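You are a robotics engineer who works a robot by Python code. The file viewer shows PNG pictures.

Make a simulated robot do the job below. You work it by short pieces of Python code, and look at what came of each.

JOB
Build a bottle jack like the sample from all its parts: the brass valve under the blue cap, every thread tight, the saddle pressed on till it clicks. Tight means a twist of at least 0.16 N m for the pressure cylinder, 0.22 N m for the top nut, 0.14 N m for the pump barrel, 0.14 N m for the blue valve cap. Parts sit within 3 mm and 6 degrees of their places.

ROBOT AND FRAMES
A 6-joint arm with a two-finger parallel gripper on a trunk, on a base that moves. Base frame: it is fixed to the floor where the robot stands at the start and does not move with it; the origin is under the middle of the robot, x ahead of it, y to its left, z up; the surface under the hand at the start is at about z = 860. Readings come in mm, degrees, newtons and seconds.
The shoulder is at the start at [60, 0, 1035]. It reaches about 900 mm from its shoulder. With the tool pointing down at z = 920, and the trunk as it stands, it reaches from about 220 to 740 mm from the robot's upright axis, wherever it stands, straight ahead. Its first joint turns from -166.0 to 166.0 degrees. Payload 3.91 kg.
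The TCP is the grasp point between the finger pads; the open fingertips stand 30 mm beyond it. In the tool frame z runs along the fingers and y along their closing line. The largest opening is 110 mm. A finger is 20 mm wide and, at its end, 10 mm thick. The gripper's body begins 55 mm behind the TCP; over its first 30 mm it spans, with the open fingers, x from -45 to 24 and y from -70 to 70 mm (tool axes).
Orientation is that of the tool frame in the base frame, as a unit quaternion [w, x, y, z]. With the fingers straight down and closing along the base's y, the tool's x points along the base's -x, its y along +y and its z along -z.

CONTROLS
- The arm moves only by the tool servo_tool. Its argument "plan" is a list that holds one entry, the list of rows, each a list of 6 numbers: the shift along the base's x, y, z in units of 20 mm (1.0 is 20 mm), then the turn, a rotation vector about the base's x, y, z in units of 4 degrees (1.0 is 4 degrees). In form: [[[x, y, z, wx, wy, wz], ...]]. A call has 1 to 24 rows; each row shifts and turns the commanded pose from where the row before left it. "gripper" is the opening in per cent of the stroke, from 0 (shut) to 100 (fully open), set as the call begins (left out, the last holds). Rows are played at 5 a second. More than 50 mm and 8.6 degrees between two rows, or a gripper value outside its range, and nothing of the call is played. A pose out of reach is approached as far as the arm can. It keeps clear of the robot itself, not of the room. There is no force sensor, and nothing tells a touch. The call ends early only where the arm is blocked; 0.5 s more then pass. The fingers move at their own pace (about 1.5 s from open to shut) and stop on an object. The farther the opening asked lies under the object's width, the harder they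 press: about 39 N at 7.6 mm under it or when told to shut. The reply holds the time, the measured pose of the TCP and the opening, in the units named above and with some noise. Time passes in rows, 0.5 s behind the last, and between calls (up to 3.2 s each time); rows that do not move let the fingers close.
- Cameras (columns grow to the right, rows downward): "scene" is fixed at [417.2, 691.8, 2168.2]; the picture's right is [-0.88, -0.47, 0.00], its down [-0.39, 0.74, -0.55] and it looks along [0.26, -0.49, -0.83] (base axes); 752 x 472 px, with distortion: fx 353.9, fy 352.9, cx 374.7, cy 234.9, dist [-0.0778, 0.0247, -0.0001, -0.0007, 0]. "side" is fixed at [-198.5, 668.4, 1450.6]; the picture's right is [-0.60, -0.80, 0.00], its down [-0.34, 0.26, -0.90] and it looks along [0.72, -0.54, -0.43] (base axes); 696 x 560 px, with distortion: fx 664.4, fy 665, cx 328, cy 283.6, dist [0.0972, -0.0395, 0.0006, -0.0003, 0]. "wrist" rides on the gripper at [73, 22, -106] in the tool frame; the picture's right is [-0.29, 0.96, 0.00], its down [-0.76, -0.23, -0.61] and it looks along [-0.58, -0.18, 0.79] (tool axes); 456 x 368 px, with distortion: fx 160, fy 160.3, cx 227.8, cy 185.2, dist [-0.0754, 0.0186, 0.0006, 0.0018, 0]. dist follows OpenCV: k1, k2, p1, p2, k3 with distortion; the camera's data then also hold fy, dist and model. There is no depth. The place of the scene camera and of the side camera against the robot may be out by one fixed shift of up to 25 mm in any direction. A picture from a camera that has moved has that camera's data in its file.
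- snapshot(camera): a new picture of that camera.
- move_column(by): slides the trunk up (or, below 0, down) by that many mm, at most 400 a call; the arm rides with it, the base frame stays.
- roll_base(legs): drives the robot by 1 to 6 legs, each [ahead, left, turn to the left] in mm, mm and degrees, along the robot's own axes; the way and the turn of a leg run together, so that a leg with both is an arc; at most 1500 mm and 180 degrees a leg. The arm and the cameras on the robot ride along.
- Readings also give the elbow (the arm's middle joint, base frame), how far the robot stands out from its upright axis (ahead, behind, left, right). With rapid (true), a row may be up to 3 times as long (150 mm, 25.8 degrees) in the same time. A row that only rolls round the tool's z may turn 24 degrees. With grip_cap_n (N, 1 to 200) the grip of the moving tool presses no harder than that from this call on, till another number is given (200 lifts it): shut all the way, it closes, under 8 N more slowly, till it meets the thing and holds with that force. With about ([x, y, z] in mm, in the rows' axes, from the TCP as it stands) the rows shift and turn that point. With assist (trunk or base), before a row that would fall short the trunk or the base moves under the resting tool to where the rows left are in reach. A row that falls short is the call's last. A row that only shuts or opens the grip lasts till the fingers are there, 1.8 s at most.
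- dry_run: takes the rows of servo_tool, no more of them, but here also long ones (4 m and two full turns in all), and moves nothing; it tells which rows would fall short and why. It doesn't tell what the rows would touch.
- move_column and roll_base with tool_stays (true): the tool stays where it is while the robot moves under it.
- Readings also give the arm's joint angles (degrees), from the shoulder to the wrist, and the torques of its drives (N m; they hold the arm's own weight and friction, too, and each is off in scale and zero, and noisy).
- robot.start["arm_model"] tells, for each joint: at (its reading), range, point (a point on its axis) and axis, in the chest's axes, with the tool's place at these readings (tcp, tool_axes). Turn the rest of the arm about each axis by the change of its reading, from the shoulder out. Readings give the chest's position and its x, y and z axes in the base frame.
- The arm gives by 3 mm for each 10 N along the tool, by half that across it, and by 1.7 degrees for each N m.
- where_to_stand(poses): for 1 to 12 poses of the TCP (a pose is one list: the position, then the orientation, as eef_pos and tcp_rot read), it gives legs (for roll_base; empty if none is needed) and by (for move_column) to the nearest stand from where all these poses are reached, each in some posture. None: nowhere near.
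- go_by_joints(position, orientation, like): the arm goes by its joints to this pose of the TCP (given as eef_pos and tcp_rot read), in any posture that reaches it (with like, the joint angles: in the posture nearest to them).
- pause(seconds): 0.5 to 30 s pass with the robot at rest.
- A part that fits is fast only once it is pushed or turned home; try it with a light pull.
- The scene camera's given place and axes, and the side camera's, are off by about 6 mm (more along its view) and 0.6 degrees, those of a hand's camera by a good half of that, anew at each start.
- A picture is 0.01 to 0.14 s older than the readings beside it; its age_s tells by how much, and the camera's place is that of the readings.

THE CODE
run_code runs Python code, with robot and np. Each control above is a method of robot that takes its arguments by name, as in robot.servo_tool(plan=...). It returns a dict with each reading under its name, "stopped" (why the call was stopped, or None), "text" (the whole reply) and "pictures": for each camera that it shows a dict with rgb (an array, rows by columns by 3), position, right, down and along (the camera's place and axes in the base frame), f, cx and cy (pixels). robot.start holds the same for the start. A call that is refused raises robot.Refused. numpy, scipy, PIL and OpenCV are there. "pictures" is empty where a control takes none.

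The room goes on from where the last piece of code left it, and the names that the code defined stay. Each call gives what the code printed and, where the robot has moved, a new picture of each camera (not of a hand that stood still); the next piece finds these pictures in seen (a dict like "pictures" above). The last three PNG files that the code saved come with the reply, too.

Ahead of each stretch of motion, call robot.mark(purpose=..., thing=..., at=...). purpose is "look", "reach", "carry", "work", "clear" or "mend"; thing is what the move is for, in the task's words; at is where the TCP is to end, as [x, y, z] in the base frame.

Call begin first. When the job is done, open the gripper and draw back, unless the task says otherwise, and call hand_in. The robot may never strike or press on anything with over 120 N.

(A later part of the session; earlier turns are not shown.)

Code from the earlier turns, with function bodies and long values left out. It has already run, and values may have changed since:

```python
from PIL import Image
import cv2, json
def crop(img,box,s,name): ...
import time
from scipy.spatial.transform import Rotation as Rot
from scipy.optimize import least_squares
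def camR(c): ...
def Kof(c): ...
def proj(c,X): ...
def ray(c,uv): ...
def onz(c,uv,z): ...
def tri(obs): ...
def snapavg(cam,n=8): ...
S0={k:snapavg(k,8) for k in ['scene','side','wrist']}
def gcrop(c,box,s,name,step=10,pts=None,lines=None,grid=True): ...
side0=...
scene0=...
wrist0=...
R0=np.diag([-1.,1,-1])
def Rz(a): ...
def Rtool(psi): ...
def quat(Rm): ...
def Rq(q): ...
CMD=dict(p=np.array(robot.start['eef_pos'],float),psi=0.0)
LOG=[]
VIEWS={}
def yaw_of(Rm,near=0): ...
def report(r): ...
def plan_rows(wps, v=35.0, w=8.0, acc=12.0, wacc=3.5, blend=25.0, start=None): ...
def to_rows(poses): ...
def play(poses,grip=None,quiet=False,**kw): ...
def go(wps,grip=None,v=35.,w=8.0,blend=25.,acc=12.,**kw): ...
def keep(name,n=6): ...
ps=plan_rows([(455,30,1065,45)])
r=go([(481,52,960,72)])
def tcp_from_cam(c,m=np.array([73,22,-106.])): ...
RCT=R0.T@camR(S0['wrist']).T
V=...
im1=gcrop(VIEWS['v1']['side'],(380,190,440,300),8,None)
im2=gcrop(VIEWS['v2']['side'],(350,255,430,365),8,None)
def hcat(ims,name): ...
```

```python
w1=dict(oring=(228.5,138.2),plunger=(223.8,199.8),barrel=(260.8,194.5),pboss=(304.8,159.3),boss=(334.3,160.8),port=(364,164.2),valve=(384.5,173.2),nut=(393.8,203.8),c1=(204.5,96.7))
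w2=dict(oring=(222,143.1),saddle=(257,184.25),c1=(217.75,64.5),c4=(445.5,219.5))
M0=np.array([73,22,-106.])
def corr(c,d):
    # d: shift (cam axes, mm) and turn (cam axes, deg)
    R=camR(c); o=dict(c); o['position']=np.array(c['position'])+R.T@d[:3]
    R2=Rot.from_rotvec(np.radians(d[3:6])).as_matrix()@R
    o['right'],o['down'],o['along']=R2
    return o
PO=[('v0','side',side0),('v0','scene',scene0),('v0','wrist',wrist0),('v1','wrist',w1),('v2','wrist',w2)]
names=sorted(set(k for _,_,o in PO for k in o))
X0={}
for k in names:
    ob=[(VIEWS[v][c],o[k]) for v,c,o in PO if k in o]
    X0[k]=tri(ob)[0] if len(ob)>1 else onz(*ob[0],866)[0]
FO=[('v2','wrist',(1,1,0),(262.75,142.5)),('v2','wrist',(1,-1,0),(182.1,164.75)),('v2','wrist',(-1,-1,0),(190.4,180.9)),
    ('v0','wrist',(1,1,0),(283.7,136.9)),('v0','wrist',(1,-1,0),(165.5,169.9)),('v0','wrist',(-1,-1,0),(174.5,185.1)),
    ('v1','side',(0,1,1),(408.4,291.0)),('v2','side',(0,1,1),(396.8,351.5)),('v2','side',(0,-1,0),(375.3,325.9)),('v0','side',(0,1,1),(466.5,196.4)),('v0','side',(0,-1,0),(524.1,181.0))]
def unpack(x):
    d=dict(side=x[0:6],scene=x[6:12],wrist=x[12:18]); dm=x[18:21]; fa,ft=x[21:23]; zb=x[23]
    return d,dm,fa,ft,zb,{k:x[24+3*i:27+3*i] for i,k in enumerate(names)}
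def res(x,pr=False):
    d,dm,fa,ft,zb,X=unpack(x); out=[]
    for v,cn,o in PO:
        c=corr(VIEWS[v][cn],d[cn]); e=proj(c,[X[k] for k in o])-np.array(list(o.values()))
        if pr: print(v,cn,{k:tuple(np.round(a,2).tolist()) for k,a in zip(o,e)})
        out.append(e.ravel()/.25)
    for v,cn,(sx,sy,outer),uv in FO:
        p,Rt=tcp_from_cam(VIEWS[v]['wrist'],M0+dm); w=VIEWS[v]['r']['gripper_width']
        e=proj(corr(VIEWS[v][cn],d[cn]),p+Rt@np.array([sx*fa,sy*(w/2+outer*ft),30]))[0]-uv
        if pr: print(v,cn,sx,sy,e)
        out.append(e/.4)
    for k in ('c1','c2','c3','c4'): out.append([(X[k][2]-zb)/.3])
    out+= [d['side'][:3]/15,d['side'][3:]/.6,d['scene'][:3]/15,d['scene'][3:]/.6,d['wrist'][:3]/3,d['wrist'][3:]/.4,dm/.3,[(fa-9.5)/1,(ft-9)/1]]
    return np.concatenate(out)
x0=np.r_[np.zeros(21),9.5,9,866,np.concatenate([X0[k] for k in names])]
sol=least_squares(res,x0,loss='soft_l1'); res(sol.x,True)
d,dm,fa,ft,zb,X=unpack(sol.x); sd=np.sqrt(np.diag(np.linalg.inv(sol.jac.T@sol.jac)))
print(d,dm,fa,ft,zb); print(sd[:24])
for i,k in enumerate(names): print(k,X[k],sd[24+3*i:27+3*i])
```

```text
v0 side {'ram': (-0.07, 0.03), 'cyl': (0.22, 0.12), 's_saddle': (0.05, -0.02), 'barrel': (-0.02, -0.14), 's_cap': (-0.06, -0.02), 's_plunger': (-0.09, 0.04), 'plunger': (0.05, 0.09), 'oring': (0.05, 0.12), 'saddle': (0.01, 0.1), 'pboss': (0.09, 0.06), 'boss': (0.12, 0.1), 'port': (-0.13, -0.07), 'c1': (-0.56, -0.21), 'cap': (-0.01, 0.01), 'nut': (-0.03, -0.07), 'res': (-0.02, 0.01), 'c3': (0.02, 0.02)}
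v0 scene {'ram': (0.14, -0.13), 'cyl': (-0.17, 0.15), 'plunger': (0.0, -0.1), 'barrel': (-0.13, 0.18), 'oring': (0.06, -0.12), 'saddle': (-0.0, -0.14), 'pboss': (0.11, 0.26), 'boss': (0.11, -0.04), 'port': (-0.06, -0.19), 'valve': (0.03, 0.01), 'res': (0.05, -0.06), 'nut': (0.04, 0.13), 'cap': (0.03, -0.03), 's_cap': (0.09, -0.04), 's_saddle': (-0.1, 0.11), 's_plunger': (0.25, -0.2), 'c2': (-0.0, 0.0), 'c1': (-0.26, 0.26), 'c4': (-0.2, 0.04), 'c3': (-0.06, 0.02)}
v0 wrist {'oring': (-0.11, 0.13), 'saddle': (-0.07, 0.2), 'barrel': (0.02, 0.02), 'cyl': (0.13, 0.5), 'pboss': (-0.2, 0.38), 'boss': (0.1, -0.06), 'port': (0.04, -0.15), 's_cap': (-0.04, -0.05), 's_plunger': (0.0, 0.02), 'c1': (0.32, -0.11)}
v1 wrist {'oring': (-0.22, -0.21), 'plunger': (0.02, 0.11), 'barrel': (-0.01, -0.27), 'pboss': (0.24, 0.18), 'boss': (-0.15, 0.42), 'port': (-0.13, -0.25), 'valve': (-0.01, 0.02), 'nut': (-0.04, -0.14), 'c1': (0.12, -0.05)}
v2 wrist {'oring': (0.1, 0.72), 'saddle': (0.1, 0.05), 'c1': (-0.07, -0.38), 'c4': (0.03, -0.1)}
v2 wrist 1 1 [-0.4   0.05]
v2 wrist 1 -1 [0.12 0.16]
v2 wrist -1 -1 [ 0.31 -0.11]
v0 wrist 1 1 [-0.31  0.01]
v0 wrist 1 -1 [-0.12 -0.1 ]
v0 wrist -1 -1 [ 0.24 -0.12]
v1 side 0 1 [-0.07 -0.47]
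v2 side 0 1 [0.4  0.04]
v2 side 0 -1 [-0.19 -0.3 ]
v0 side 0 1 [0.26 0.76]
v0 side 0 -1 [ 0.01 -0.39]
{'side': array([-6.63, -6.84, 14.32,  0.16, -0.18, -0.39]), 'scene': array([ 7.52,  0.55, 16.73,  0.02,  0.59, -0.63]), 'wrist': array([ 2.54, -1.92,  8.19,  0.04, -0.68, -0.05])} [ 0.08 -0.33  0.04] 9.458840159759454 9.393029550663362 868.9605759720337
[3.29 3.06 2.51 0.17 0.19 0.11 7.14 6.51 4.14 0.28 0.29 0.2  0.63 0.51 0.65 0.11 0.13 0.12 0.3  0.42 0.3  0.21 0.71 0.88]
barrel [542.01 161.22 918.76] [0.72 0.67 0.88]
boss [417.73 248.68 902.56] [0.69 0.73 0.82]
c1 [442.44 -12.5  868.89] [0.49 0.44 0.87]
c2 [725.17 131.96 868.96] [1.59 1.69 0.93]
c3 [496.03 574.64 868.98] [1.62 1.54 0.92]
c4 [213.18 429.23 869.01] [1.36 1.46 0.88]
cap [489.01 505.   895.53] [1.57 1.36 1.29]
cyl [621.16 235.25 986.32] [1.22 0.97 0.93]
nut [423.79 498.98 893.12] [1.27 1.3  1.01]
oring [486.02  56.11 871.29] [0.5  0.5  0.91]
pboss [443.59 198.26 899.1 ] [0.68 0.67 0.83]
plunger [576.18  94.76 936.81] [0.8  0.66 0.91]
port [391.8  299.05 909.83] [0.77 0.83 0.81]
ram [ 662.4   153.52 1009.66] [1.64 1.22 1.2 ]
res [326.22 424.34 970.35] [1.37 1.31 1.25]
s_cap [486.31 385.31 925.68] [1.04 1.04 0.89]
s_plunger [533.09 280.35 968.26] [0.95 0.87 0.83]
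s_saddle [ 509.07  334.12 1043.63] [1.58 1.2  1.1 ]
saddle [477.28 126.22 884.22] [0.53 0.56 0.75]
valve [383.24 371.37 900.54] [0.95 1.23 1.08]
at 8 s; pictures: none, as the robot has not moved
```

```python
from scipy.ndimage import map_coordinates, spline_filter, gaussian_filter1d
CAL=dict(side=d['side'].copy(),scene=d['scene'].copy(),wrist=d['wrist'].copy()); DM=dm.copy()
def C(v,cn): return corr(VIEWS[v][cn],CAL[cn])
def mmpx(c,X): return ((np.array(X)-c['position'])@camR(c)[2])/c['f']
cs=C('v0','side')
for k,wpx in dict(boss_o=37.5,boss_i=24.7,pboss_o=18.4,pboss_i=12.6,port_o=13.7,port_i=8.3,oring_o=38,oring_i=32.5,saddle_o=22.3,barrel_o=13,barrel_i=8.5,plunger_o=11.2,plunger_r=7,ram_o=13,ram_p=7,cyl_o=20.5,cyl_i=16,res_o=55.5,res_i=50,cap_o=24,nut_o=54,nut_i=20.5).items():
    print(k,round(wpx*mmpx(cs,X[k.split('_')[0]]),1),end='; ')
_spl={}
def spl(img):
    k=id(img)
    if k not in _spl: _spl[k]=(img,[spline_filter(img[...,j].astype(float),3) for j in range(3)])
    return _spl[k][1]
def sample(img,uv):
    S=spl(img); sh=uv.shape[:-1]; q=uv.reshape(-1,2)
    return np.stack([map_coordinates(s,[q[:,1],q[:,0]],order=3,prefilter=False,mode='nearest') for s in S],-1).reshape(*sh,3)
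def edges(img,uv,n,R=1.5,thr=8,pol=0):
    s=np.arange(-R-1,R+1.001,.1); tg=np.stack([-n[:,1],n[:,0]],1)
    pr=np.mean([sample(img,uv[:,None]+o*tg[:,None]+s[None,:,None]*n[:,None]) for o in(-.5,0,.5)],0)
    dg=gaussian_filter1d(pr,3,axis=1,order=1)*10
    g=np.linalg.norm(dg,axis=2)
    if pol: g=g*(np.sign(dg.sum(2))==pol)
    ins=np.abs(s)<=R+1e-6
    off=np.zeros(len(uv)); ok=np.zeros(len(uv),bool); st=np.zeros(len(uv))
    for i in range(len(uv)):
        gi=g[i]; pk=[j for j in range(1,len(s)-1) if ins[j] and gi[j]>=gi[j-1] and gi[j]>gi[j+1] and gi[j]>thr]
        if not pk: continue
        j=max(pk,key=lambda j:gi[j]*np.exp(-.5*(s[j]/R)**2))
        den=gi[j-1]-2*gi[j]+gi[j+1]; off[i]=s[j]+(.05*(gi[j-1]-gi[j+1])/den if den<0 else 0); ok[i]=True; st[i]=gi[j]
    H,W=img.shape[:2]; ok&=(uv[:,0]>2)&(uv[:,0]<W-3)&(uv[:,1]>2)&(uv[:,1]<H-3)
    return uv+off[:,None]*n,ok,st
def circ(c,r,t): return np.array(c)+np.stack([r*np.cos(t),r*np.sin(t),0*t],1)
T=np.linspace(0,2*np.pi,61)
RAD=dict(boss=(25,16.5),pboss=(13,8.5),port=(8.7,5),oring=(29.5,25),saddle=(16,),barrel=(9.8,6),cyl=(15,11.7),res=(29.5,26.5),cap=(14,),nut=(11,),s_cap=(14,),s_saddle=(16,))
def show(c,box,s,name,curves): return gcrop(c,box,s,name,lines=[proj(c,q) for q in curves],grid=False)
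cv=[circ(X[k],r,T) for k in RAD for r in RAD[k]]
show(cs,(70,290,420,550),4,'a.png',cv)
show(C('v1','wrist'),(195,90,456,225),6,'b.png',cv)
show(C('v0','wrist'),(250,0,456,190),6,'c.png',cv)
```

```text
boss_o 50.5; boss_i 33.2; pboss_o 26.1; pboss_i 17.9; port_o 17.4; port_i 10.6; oring_o 60.7; oring_i 51.9; saddle_o 33.9; barrel_o 20.0; barrel_i 13.1; plunger_o 18.2; plunger_r 11.3; ram_o 21.0; ram_p 11.3; cyl_o 31.2; cyl_i 24.4; res_o 58.7; res_i 52.9; cap_o 29.2; nut_o 62.3; nut_i 23.6;
at 8 s; pictures: a.png, b.png, c.png
```

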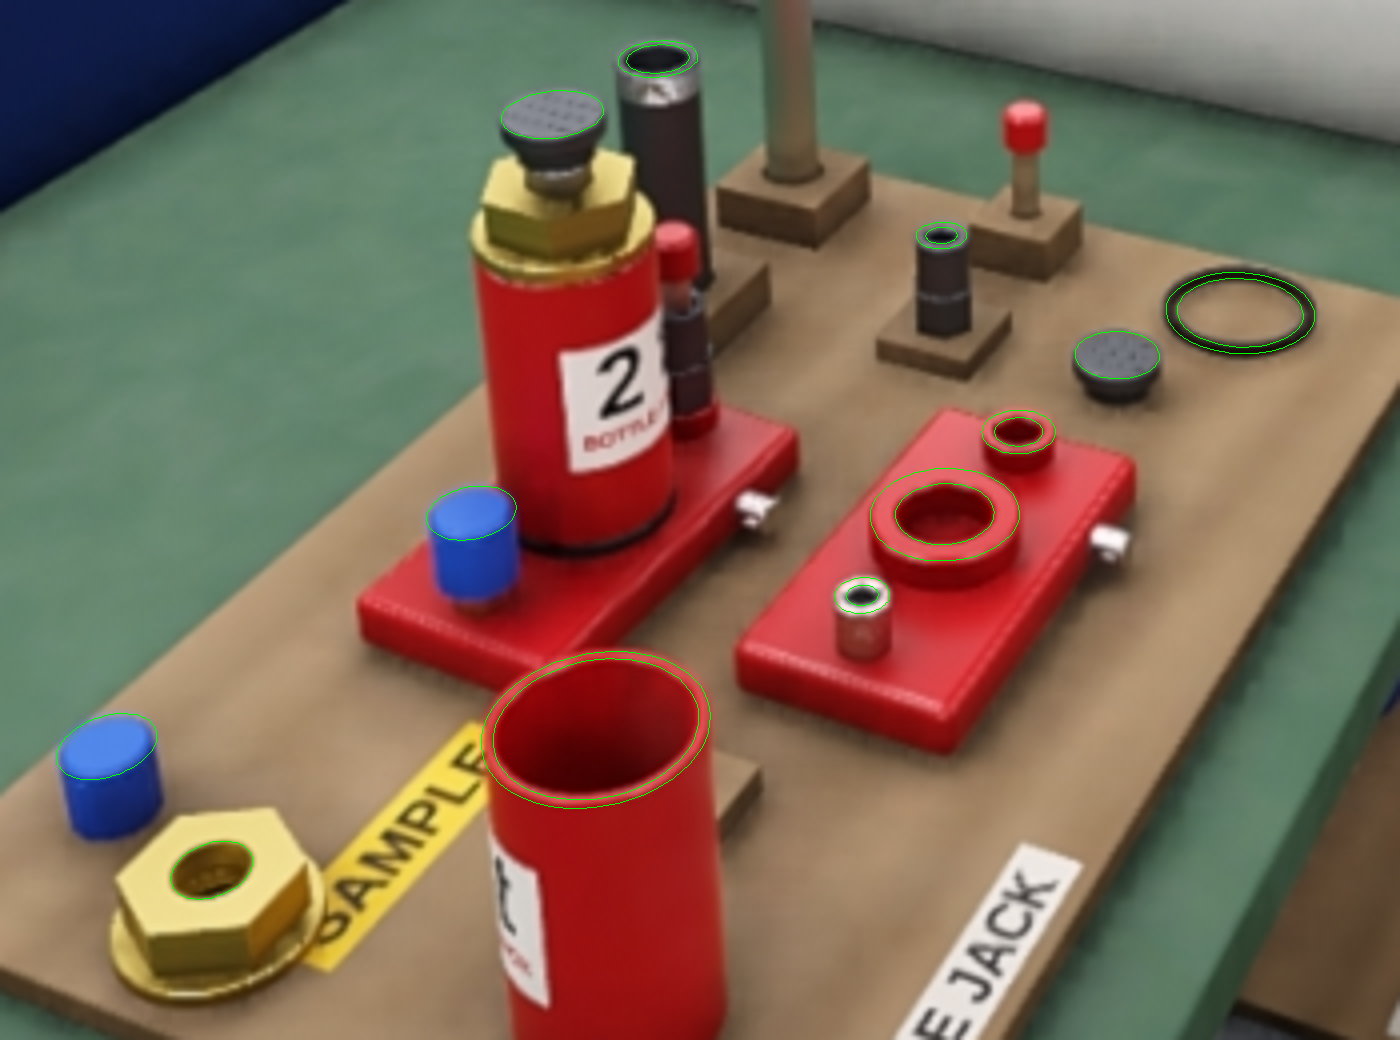

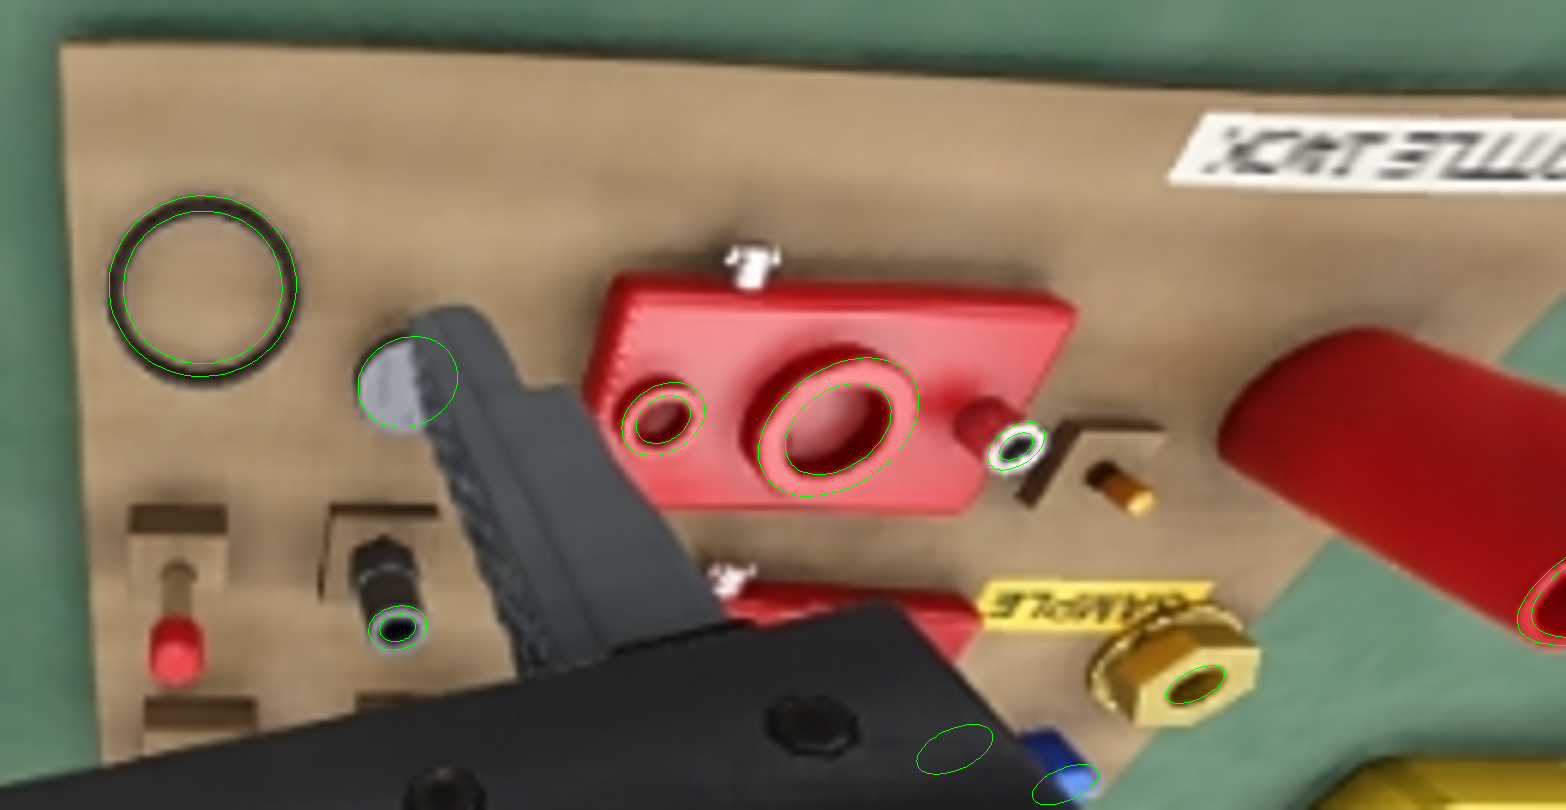

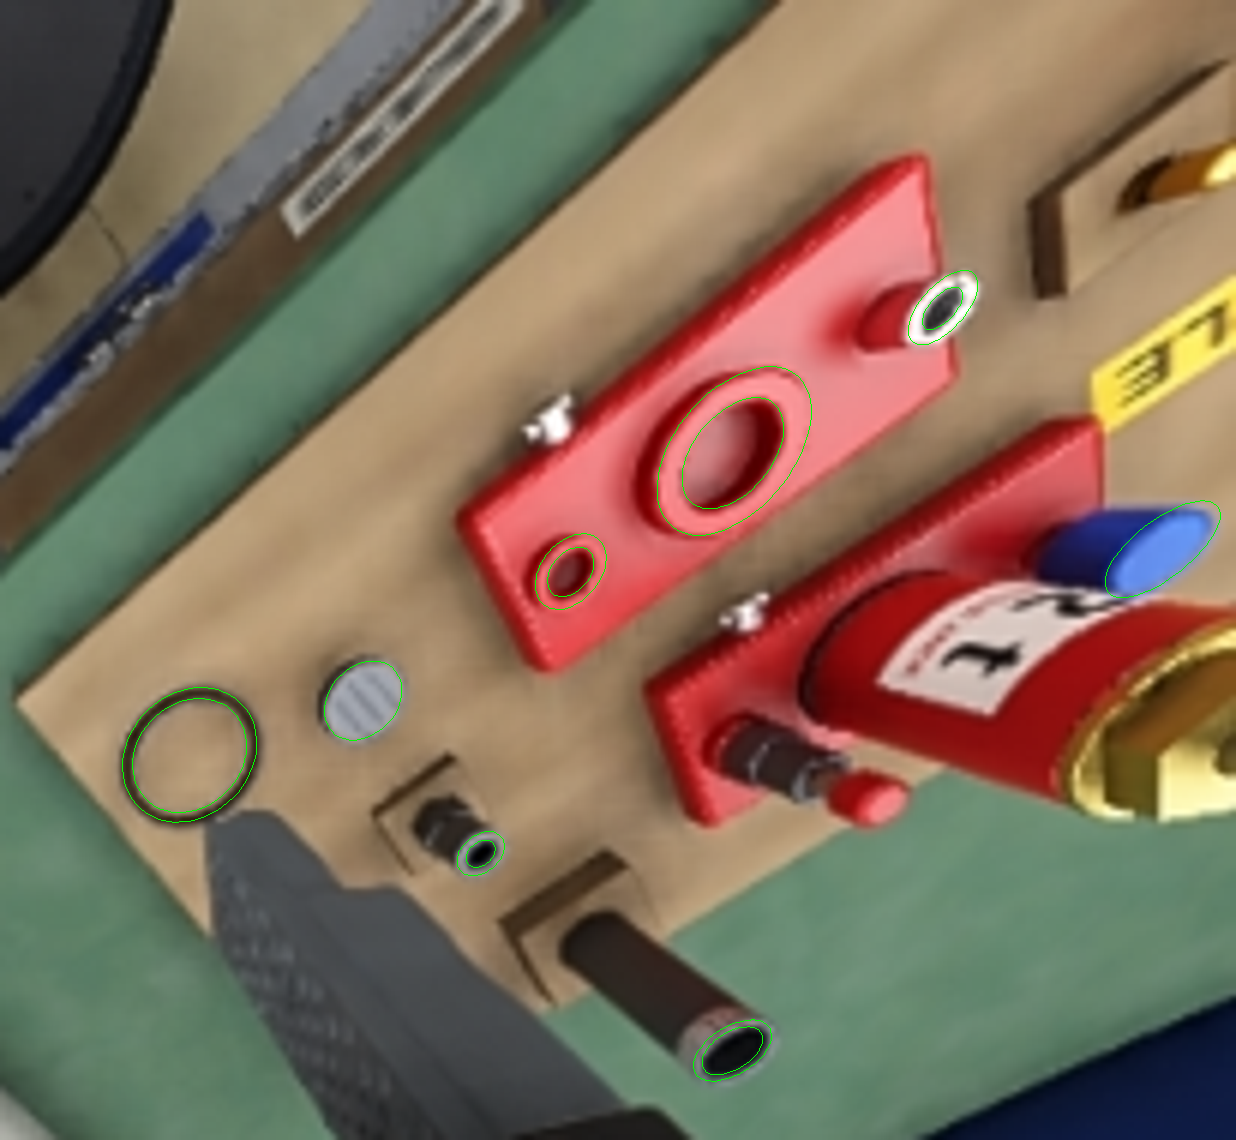

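```python
class Track(dict):
    def __init__(s,P): s.P=P; s.used=set()
    def __getitem__(s,k): s.used.add(k); return s.P[k]
PAR={}; PRI={}
def par(k,v,sd=100.,mean=None):
    PAR[k]=np.atleast_1d(np.array(v,float)).copy(); PRI[k]=(PAR[k].copy() if mean is None else np.atleast_1d(np.array(mean,float)),np.ones(len(PAR[k]))*sd)
par('side',CAL['side'],np.r_[12,12,18,.6,.6,.6],np.zeros(6)); par('scene',CAL['scene'],np.r_[12,12,18,.6,.6,.6],np.zeros(6)); par('wrist',CAL['wrist'],np.r_[3,3,7,.4,.4,.4],np.zeros(6))
par('dm',DM,.3,np.zeros(3)); par('fa',9.5,1); par('ft',9.4,1); par('zb',869)
VSD=np.r_[.15,.15,.15,.03,.03,.03]
_tc={}
def tool(P,v):
    if 'pose_'+v not in PAR: par('pose_'+v,np.zeros(6),VSD)
    if v not in _tc: _tc[v]=tcp_from_cam(VIEWS[v]['wrist'],M0)
    p,Rt=_tc[v]; e=P['pose_'+v]
    Rt2=Rot.from_rotvec(np.radians(e[3:])).as_matrix()@Rt
    return p+e[:3]-Rt2@P['dm'],Rt2
def cam(P,v,cn):
    c={k:VIEWS[v][cn][k] for k in('position','right','down','along','f','fy','cx','cy','dist','rgb')}
    if cn=='wrist':
        p,Rt=tool(P,v); c['position']=p+Rt@(M0+P['dm']); c['right'],c['down'],c['along']=(Rt@RCT).T
    return corr(c,P[cn])
def C(v,cn): return cam(PAR,v,cn)
SETS={}
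def addset(name,v,cn,fn,t,pol=0,R=1.2,thr=8,mask=None,sig=.15,neff=6,sgn=1):
    SETS[(name,v,cn)]=dict(v=v,cn=cn,fn=fn,t=np.array(t,float),pol=pol,R=R,thr=thr,mask=mask,sig=sig,neff=neff,sgn=sgn,kind='edge')
    return SETS[(name,v,cn)]
def addpt(name,v,cn,fn,uv,sig=.3):
    SETS[(name,v,cn)]=dict(v=v,cn=cn,fn=fn,m=np.array(uv,float),sig=sig,kind='pt')
def gripmask(v,uv):
    # True where the wrist picture is free of the hand
    w=VIEWS[v]['r']['gripper_width']; c=C(v,'wrist'); p,Rt=tool(PAR,v)
    m=np.zeros((368*2,456*2),np.uint8)
    for s in(-1,1):
        for (z0,z1,th) in((10,31,11.),(-50,12,16.)):
            B=np.array([[x,s*(w/2+y),z] for x in(-11,11) for y in(-1,th) for z in(z0,z1)])
            cv2.fillConvexPoly(m,cv2.convexHull((proj(c,p+B@Rt.T)*2).astype(np.int32)),1)
    cv2.fillPoly(m,[np.array([[0,368],[0,330],[80,270],[100,233],[345,184],[362,182],[378,198],[385,238],[456,295],[456,368]])*2],1)
    m=cv2.dilate(m,np.ones((7,7),np.uint8))
    q=np.clip((uv*2).astype(int),0,[911,735]); return m[q[:,1],q[:,0]]==0
def measure(S):
    if S['kind']!='edge': return
    c=cam(PAR,S['v'],S['cn']); t=S['t']
    Q=S['fn'](PAR,c,t); uv=proj(c,Q); tg=proj(c,S['fn'](PAR,c,t+1e-3))-uv; tg/=np.linalg.norm(tg,axis=1,keepdims=True)+1e-12
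    n=np.stack([-tg[:,1],tg[:,0]],1)*S['sgn']   # outward for circles seen from above
    m,ok,st=edges(c['rgb'],uv,n,S['R'],S['thr'],S['pol'])
    if S['cn']=='wrist' and not S.get('nogrip'): ok&=gripmask(S['v'],uv)
    if S['mask'] is not None: ok&=S['mask'](Q,uv,c,t)
    S.update(m=m[ok],n=n[ok],tt=t[ok])
def sres(S,P):
    c=cam(P,S['v'],S['cn'])
    if S['kind']=='pt': return (proj(c,S['fn'](P,c))-S['m']).ravel()
    if len(S['tt'])==0: return np.zeros(0)
    return ((proj(c,S['fn'](P,c,S['tt']))-S['m'])*S['n']).sum(1)
def solve(keys=None,free=None,iters=4,remeasure=True,verbose=False):
    keys=list(SETS) if keys is None else keys
    for it in range(iters):
        used={}
        for k in keys:
            S=SETS[k]
            if remeasure and (it<iters-1 or 'm' not in S): measure(S)
            tr=Track(PAR); sres(S,tr); used[k]=[u for u in tr.used if free is None or u in free]
        al=sorted(set(u for k in keys for u in used[k])); off={}; n=0
        for u in al: off[u]=n; n+=len(PAR[u])
        H=np.zeros((n,n)); g=np.zeros(n)
        for u in al:
            i=np.arange(len(PAR[u]))+off[u]; H[i,i]+=1/PRI[u][1]**2; g[i]+=(PAR[u]-PRI[u][0])/PRI[u][1]**2
        for k in keys:
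            S=SETS[k]; r0=sres(S,PAR)
            if len(r0)==0 or not used[k]: continue
            idx=[];J=[]
            for u in used[k]:
                for j in range(len(PAR[u])):
                    PAR[u][j]+=1e-3; J.append((sres(S,PAR)-r0)/1e-3); PAR[u][j]-=1e-3; idx.append(off[u]+j)
            J=np.array(J).T
            w=1/S['sig']**2*(min(1,S['neff']/len(r0)) if S['kind']=='edge' else 1)/(1+(r0/(2.5*S['sig']*(3 if it==0 else 1)))**2)
            H[np.ix_(idx,idx)]+=J.T@(J*w[:,None]); g[idx]+=J.T@(w*r0)
        dx=-np.linalg.solve(H,g)
        for u in al: PAR[u]+=dx[off[u]:off[u]+len(PAR[u])]
    sd=np.sqrt(np.diag(np.linalg.inv(H))); SD={u:sd[off[u]:off[u]+len(PAR[u])] for u in al}
    if verbose:
        for k in keys:
            r=sres(SETS[k],PAR); print(k,len(r),(f'{r.mean():.2f} {r.std():.2f}' if len(r)>3 else r))
    return SD
def showfit(v,cn,box,s,name,keys=None,extra=[]):
    from PIL import ImageDraw
    c=C(v,cn); L=[proj(c,q) for q in extra]; M=[]
    for k,S in SETS.items():
        if k[1]==v and k[2]==cn and (keys is None or k in keys):
            if S['kind']=='edge': L.append(proj(c,S['fn'](PAR,c,S['t']))); M+=list(S.get('m',[]))
    im=gcrop(c,box,s,None,lines=L,grid=False); d=ImageDraw.Draw(im)
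    for u,w in M:
        a,b=(u-box[0]+.5)*s,(w-box[1]+.5)*s; d.ellipse([a-1,b-1,a+1,b+1],fill=(255,0,255))
    if name: im.save(name)
    return im
TT=np.linspace(0,2*np.pi,48,endpoint=False)
def f_circ(k,rk): return lambda P,c,t: circ(P[k],P[rk][0],t)
def f_torus(k,s):
    def f(P,c,t):
        q=circ(P[k],P['oring_R'][0],t); tg=np.stack([-np.sin(t),np.cos(t),0*t],1)
        n=np.cross(q-c['position'],tg); n/=np.linalg.norm(n,axis=1,keepdims=True)
        return q+s*n*(P['oring_r'][0])
    return f
for k in X: par(k,X[k])
for k,vv in dict(oring_R=28,oring_r=2.3,boss_ri=16.5,boss_ro=25,pboss_ri=8.5,pboss_ro=13,port_ri=4.7,port_ro=9,saddle_r=16,barrel_ri=6,barrel_ro=10,cyl_ri=11.7,cyl_ro=15,res_ri=26.5,res_ro=29.5,cap_r=13.3,nut_ri=11).items(): par(k,vv,2)
for v,cn in[('v0','side'),('v0','wrist'),('v1','wrist'),('v2','wrist')]:
    addset('oring_o',v,cn,f_torus('oring',1),TT,pol=1); addset('oring_i',v,cn,f_torus('oring',-1),TT,pol=-1)
    if v!='v1': addset('saddle',v,cn,f_circ('saddle','saddle_r'),TT)
    if v=='v2': continue
    for k in('boss','pboss','port','barrel'): addset(k+'_i',v,cn,f_circ(k,k+'_ri'),TT,pol=1)
    addset('port_o',v,cn,f_circ('port','port_ro'),TT,pol=-1)
    addset('boss_o',v,cn,f_circ('boss','boss_ro'),TT,pol=-1,thr=20)
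    addset('pboss_o',v,cn,f_circ('pboss','pboss_ro'),TT,pol=-1,thr=20)
    if v=='v0':
        addset('cyl_i',v,cn,f_circ('cyl','cyl_ri'),TT,pol=1); addset('s_cap',v,cn,f_circ('s_cap','cap_r'),TT)
    if cn=='side' or v=='v1': addset('nut_i',v,cn,f_circ('nut','nut_ri'),TT,pol=1)
addset('res_i','v0','side',f_circ('res','res_ri'),TT,pol=1); addset('cap','v0','side',f_circ('cap','cap_r'),TT)
for v,cn,o in PO:
    for k,uv in o.items():
        if cn=='scene' or k in('ram','plunger','valve','s_saddle','s_plunger'): addpt(k,v,cn,(lambda k:lambda P,c:P[k])(k),uv,.25 if cn=='scene' else .35)
        elif k[0]=='c' and k[1] in '1234': addpt(k,v,cn,(lambda k:lambda P,c:np.r_[P[k][:2],P['zb']])(k),uv,.4)
for k in('c1','c2','c3','c4'): SETS[(k,'v0','scene')]['fn']=(lambda k:lambda P,c:np.r_[P[k][:2],P['zb']])(k)
def f_fing(v,sx,sy,outer):
    def f(P,c):
        p,Rt=tool(P,v); w=VIEWS[v]['r']['gripper_width']
        return p+Rt@np.array([sx*P['fa'][0],sy*(w/2+outer*P['ft'][0]),30])
    return f
for v,cn,s,uv in FO: addpt('fing%d%d%d'%s,v,cn,f_fing(v,*s),uv,.35)
t0=time.time(); SD=solve(verbose=True,iters=5); print(time.time()-t0)
for k in SD: print(k,PAR[k],SD[k])
showfit('v0','side',(70,290,420,550),4,'a.png'); showfit('v1','wrist',(195,90,456,225),6,'b.png'); showfit('v2','wrist',(130,110,320,230),7,'c.png')
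```

```text
('oring_o', 'v0', 'side') 48 -0.05 0.14
('oring_i', 'v0', 'side') 48 0.07 0.09
('saddle', 'v0', 'side') 48 -0.40 0.32
('boss_i', 'v0', 'side') 48 0.25 0.30
('pboss_i', 'v0', 'side') 48 0.19 0.31
('port_i', 'v0', 'side') 48 0.02 0.32
('barrel_i', 'v0', 'side') 48 0.24 0.26
('port_o', 'v0', 'side') 48 -0.05 0.30
('boss_o', 'v0', 'side') 35 -0.50 0.53
('pboss_o', 'v0', 'side') 45 -0.12 0.39
('cyl_i', 'v0', 'side') 48 0.09 0.18
('s_cap', 'v0', 'side') 48 -0.02 0.31
('nut_i', 'v0', 'side') 48 -0.00 0.09
('oring_o', 'v0', 'wrist') 40 0.05 0.14
('oring_i', 'v0', 'wrist') 41 -0.15 0.11
('saddle', 'v0', 'wrist') 48 0.14 0.20
('boss_i', 'v0', 'wrist') 48 -0.19 0.16
('pboss_i', 'v0', 'wrist') 48 -0.01 0.16
('port_i', 'v0', 'wrist') 48 -0.08 0.21
('barrel_i', 'v0', 'wrist') 48 -0.04 0.15
('port_o', 'v0', 'wrist') 48 0.12 0.37
('boss_o', 'v0', 'wrist') 41 0.02 0.28
('pboss_o', 'v0', 'wrist') 47 0.04 0.17
('cyl_i', 'v0', 'wrist') 48 -0.04 0.16
('s_cap', 'v0', 'wrist') 47 0.12 0.44
('oring_o', 'v1', 'wrist') 48 -0.06 0.22
('oring_i', 'v1', 'wrist') 48 -0.05 0.17
('boss_i', 'v1', 'wrist') 48 -0.00 0.19
('pboss_i', 'v1', 'wrist') 31 -0.06 0.12
('port_i', 'v1', 'wrist') 48 0.01 0.16
('barrel_i', 'v1', 'wrist') 48 -0.08 0.14
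('port_o', 'v1', 'wrist') 48 -0.02 0.28
('boss_o', 'v1', 'wrist') 37 -0.09 0.45
('pboss_o', 'v1', 'wrist') 25 0.06 0.26
('nut_i', 'v1', 'wrist') 48 0.01 0.14
('oring_o', 'v2', 'wrist') 48 0.04 0.19
('oring_i', 'v2', 'wrist') 48 0.03 0.17
('saddle', 'v2', 'wrist') 48 0.07 0.15
('res_i', 'v0', 'side') 48 -0.05 0.35
('cap', 'v0', 'side') 48 -0.08 0.31
('ram', 'v0', 'side') 2 [-0.17  0.08]
('s_saddle', 'v0', 'side') 2 [ 0.05 -0.02]
('s_plunger', 'v0', 'side') 2 [-0.12  0.21]
('plunger', 'v0', 'side') 2 [0.17 0.36]
('c1', 'v0', 'side') 2 [-0.06 -0.18]
('c3', 'v0', 'side') 2 [0.1  0.17]
('ram', 'v0', 'scene') 2 [ 0.16 -0.15]
('cyl', 'v0', 'scene') 2 [-0.18  0.33]
('plunger', 'v0', 'scene') 2 [ 0.05 -0.11]
('barrel', 'v0', 'scene') 2 [-0.12  0.27]
('oring', 'v0', 'scene') 2 [-0.03 -0.14]
('saddle', 'v0', 'scene') 2 [-0.   -0.16]
('pboss', 'v0', 'scene') 2 [0.01 0.18]
('boss', 'v0', 'scene') 2 [ 0.11 -0.03]
('port', 'v0', 'scene') 2 [-0.   -0.09]
('valve', 'v0', 'scene') 2 [0.16 0.07]
('res', 'v0', 'scene') 2 [ 0.11 -0.14]
('nut', 'v0', 'scene') 2 [0.04 0.09]
('cap', 'v0', 'scene') 2 [-0.03  0.05]
('s_cap', 'v0', 'scene') 2 [-0.12 -0.1 ]
('s_saddle', 'v0', 'scene') 2 [-0.04  0.05]
('s_plunger', 'v0', 'scene') 2 [ 0.32 -0.15]
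('c2', 'v0', 'scene') 2 [ 0. -0.]
('c1', 'v0', 'scene') 2 [-0.11  0.2 ]
('c4', 'v0', 'scene') 2 [-0.12 -0.02]
('c3', 'v0', 'scene') 2 [-0.15 -0.04]
('s_plunger', 'v0', 'wrist') 2 [0.09 0.32]
('c1', 'v0', 'wrist') 2 [0.17 0.06]
('plunger', 'v1', 'wrist') 2 [0.01 0.57]
('valve', 'v1', 'wrist') 2 [-0.11  0.14]
('c1', 'v1', 'wrist') 2 [0.12 0.25]
('c1', 'v2', 'wrist') 2 [ 0.02 -0.35]
('c4', 'v2', 'wrist') 2 [ 0.14 -0.01]
('fing110', 'v2', 'wrist') 2 [-0.5   0.13]
('fing1-10', 'v2', 'wrist') 2 [0.12 0.18]
('fing-1-10', 'v2', 'wrist') 2 [ 0.34 -0.  ]
('fing110', 'v0', 'wrist') 2 [-0.44  0.11]
('fing1-10', 'v0', 'wrist') 2 [-0.1 -0.1]
('fing-1-10', 'v0', 'wrist') 2 [ 0.29 -0.02]
('fing011', 'v1', 'side') 2 [ 0.12 -0.25]
('fing011', 'v2', 'side') 2 [ 0.58 -0.03]
('fing0-10', 'v2', 'side') 2 [ 0.14 -0.19]
('fing011', 'v0', 'side') 2 [0.13 0.83]
('fing0-10', 'v0', 'side') 2 [-0.2  -0.33]
4.343399286270142
barrel [542.38 161.8  918.52] [0.45 0.47 0.56]
barrel_ri [5.78] [0.09]
boss [417.97 248.9  902.08] [0.47 0.52 0.55]
boss_ri [16.71] [0.09]
boss_ro [24.22] [0.09]
c1 [442.32 -12.75 868.89] [  0.42   0.4  100.  ]
c2 [725.71 132.65 868.96] [  1.39   1.5  100.  ]
c3 [496.54 575.54 868.98] [  1.33   1.1  100.  ]
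c4 [212.68 429.37 869.01] [  1.07   1.21 100.  ]
cap [489.3  506.12 895.82] [1.33 0.95 1.03]
cap_r [13.2] [0.07]
cyl [621.45 236.61 987.17] [0.66 0.65 0.58]
cyl_ri [11.96] [0.12]
dm [-0.02 -0.27  0.02] [0.27 0.26 0.3 ]
fa [9.52] [0.17]
ft [9.15] [0.51]
nut [423.98 499.61 893.27] [0.96 0.9  0.68]
nut_ri [10.93] [0.08]
oring [486.71  56.8  871.91] [0.31 0.33 0.55]
oring_R [28.06] [0.07]
oring_r [2.61] [0.04]
pboss [444.34 198.57 899.41] [0.41 0.45 0.54]
pboss_ri [8.56] [0.08]
pboss_ro [12.77] [0.09]
plunger [576.65  94.92 936.66] [0.78 0.66 0.89]
port [391.68 299.59 909.66] [0.55 0.61 0.56]
port_ri [4.78] [0.07]
port_ro [8.99] [0.08]
pose_v0 [ 0.1   0.04  0.09  0.01 -0.02  0.01] [0.14 0.14 0.14 0.03 0.03 0.03]
pose_v1 [-0.14 -0.04 -0.19 -0.02  0.01 -0.01] [0.13 0.12 0.14 0.03 0.03 0.03]
pose_v2 [0.03 0.01 0.1  0.01 0.   0.  ] [0.13 0.14 0.14 0.03 0.03 0.03]
ram [ 663.06  154.04 1010.27] [1.31 1.08 1.09]
res [326.3  424.47 970.64] [1.13 0.96 0.98]
res_ri [25.79] [0.11]
s_cap [487.41 385.93 925.47] [0.73 0.74 0.61]
s_plunger [533.33 280.87 968.54] [0.79 0.71 0.74]
s_saddle [ 509.66  334.21 1043.93] [1.26 0.95 0.99]
saddle [477.66 126.47 884.19] [0.34 0.4  0.54]
saddle_r [16.2] [0.08]
scene [ 5.42 -2.57 15.61  0.15  0.55 -0.57] [5.39 5.09 3.07 0.22 0.22 0.16]
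side [-4.54 -6.44 12.71  0.11 -0.04 -0.48] [2.28 1.8  1.6  0.1  0.13 0.08]
valve [382.92 371.59 899.75] [0.86 1.06 1.06]
wrist [ 2.5  -1.86  7.96 -0.03 -0.68 -0.02] [0.39 0.42 0.44 0.08 0.09 0.1 ]
zb [868.93] [0.74]
at 8 s; pictures: a.png, b.png, c.png
```

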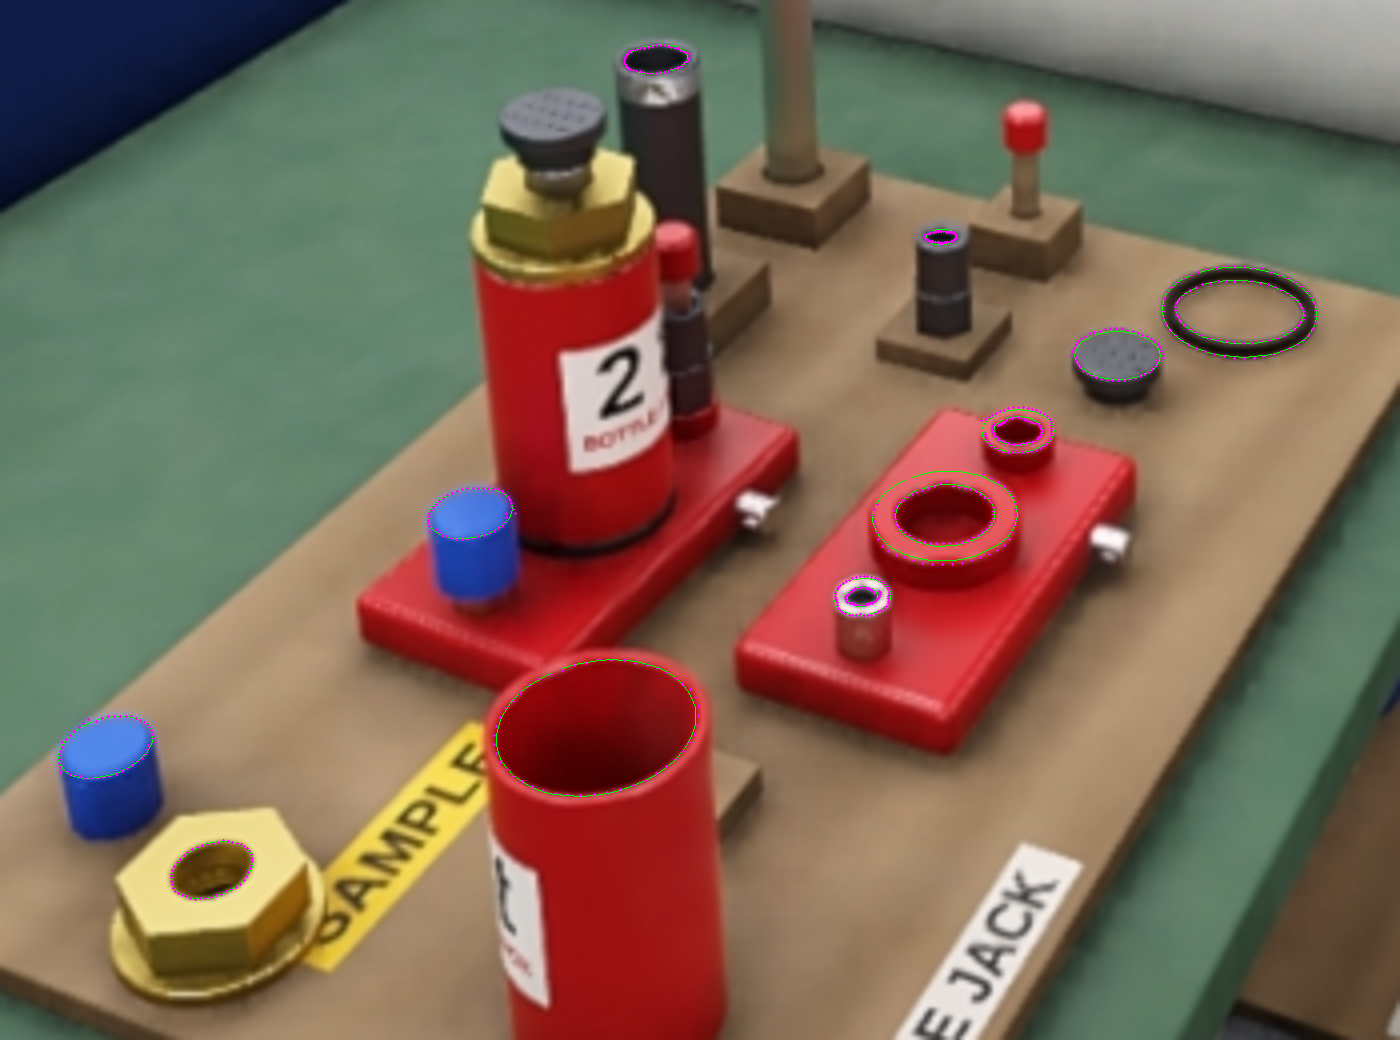

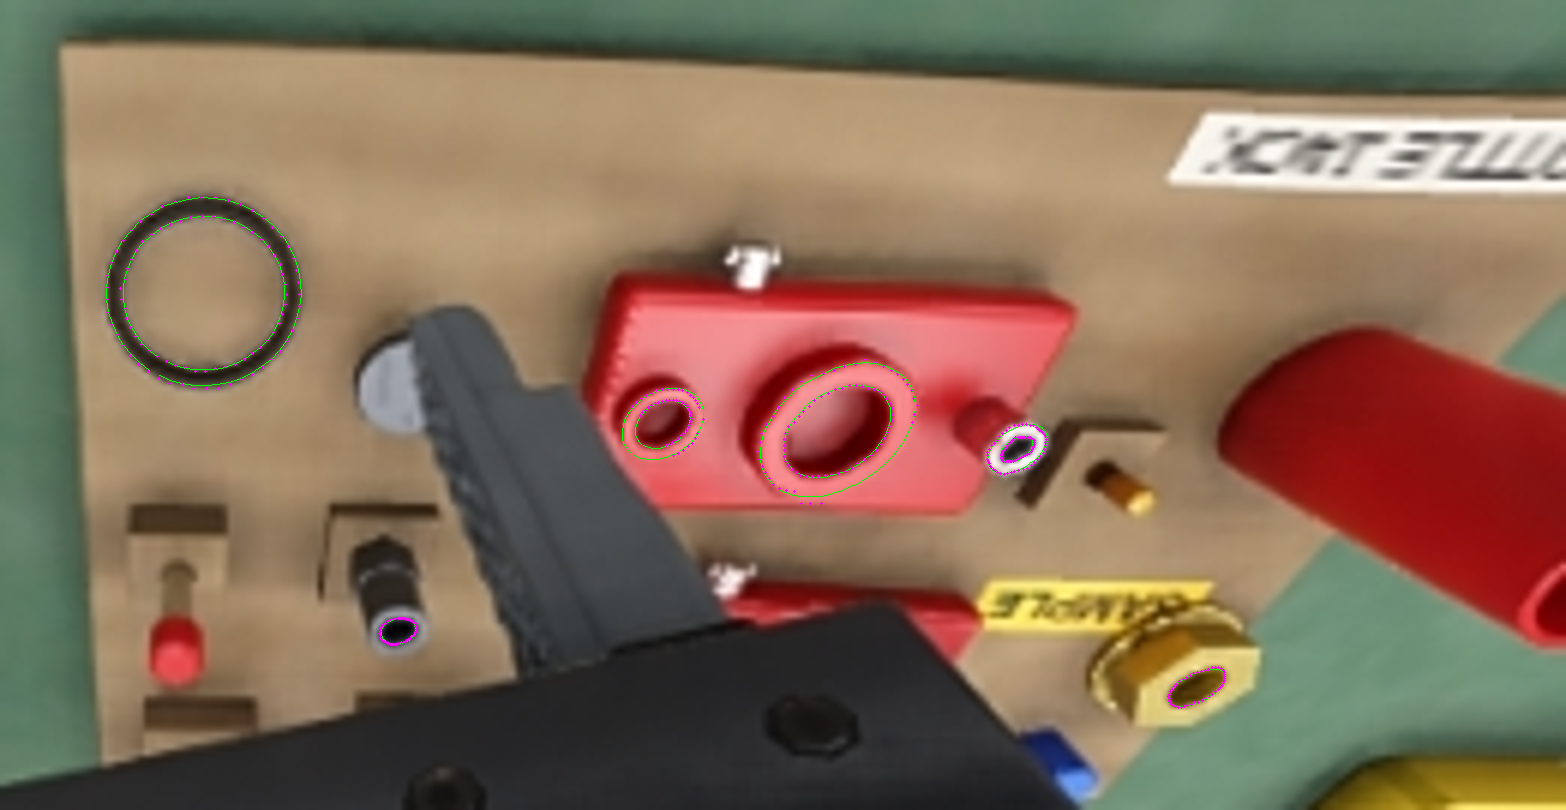

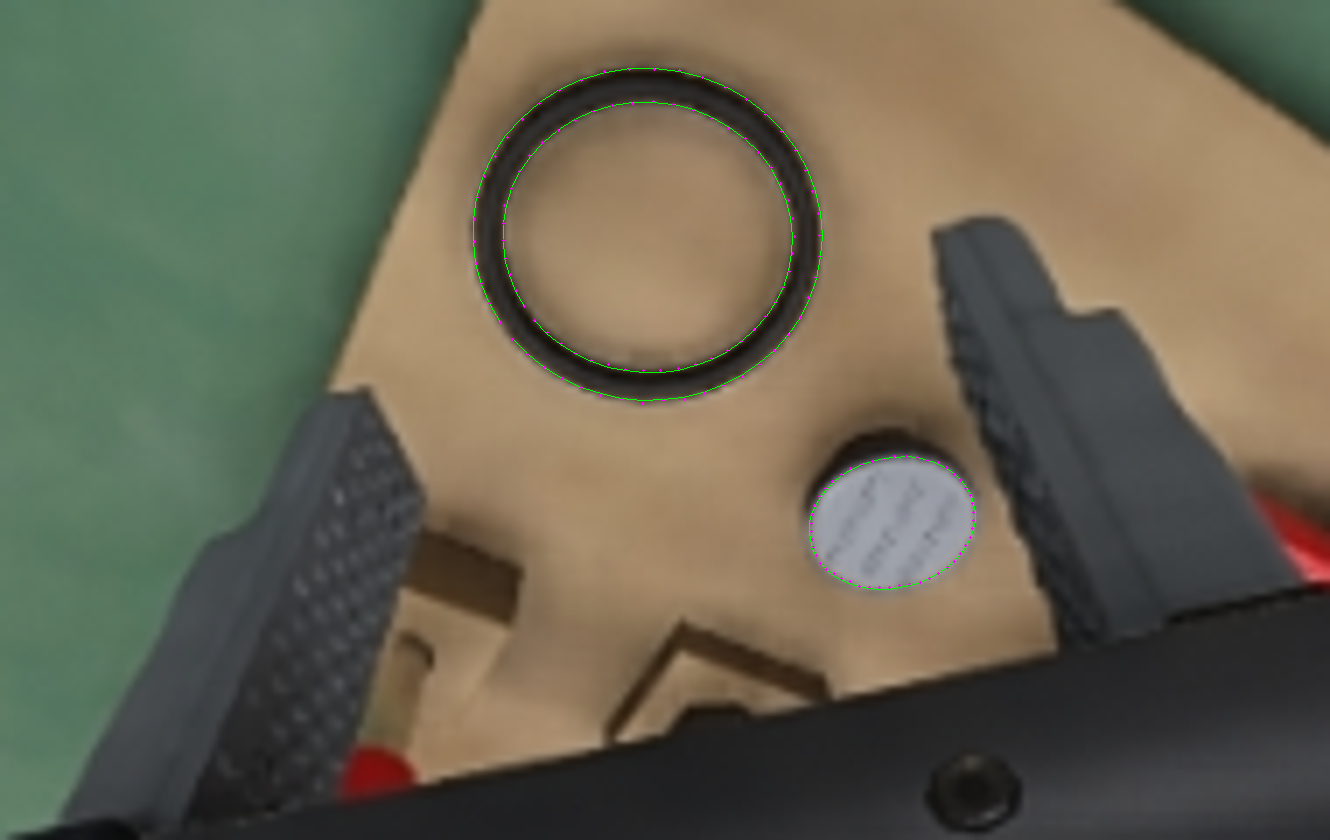

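```python
def now():
    c=robot.snapshot(camera='wrist')['pictures']['wrist']; p,Rt=tcp_from_cam(c,M0+PAR['dm'])
    return p,Rt
def where(tag=''):
    p,Rt=now(); print(tag,'true',p,'err',p-CMD['p'],'psi %.2f'%yaw_of(Rt,CMD['psi']),'tilt',np.degrees(Rt[:2,2])); return p,Rt
where(); print(tool(PAR,'v2')[0], tcp_from_cam(VIEWS['v2']['wrist'],M0+PAR['dm'])[0])
print(tcp_from_cam(seen['wrist'],M0+PAR['dm'])[0] if 'wrist' in seen else None)
```

```text
true [480.47  52.73 959.23] err [-0.53  0.73 -0.77] psi 72.12 tilt [ 0.05 -0.03]
[480.5   52.74 959.33] [480.47  52.73 959.23]
[480.47  52.73 959.23]
at 8 s; pictures: none, as the robot has not moved
```

```python
r=go([(487.2,56.1,925,72),(487.2,56.1,900.7,72)],v=22,acc=8)
where()
V=keep('v3')
gcrop(V['wrist'],(150,110,320,230),6,'a.png',grid=False,lines=[proj(C('v3','wrist'),circ(PAR['oring'],r_,T)) for r_ in(25.5,30.5)])
gcrop(V['side'],(340,320,440,410),10,'b.png',grid=False)
```

```text
t=9.5 pos=[486.9  56.3 902. ] cmd=[487.2  56.1 900.7] psi=72.02/72.00 tilt=[-0.03 -0.16] w=74.5 stop=None
   q=[-7.5, 36.4, 0.0, 93.6, -0.1, 50.1, -64.4] tau=[-0.16, -12.49, 0.04, -4.52, 0.11, 0.19, -0.09] chest=[0.5, 0.9, 1035.8]
 true [487.29  56.97 901.98] err [0.09 0.87 1.28] psi 72.02 tilt [-0.   -0.13]
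v3 cam in tool [  72.29   21.59 -105.91]
at 9 s; pictures: scene, wrist, side, a.png, b.png
```

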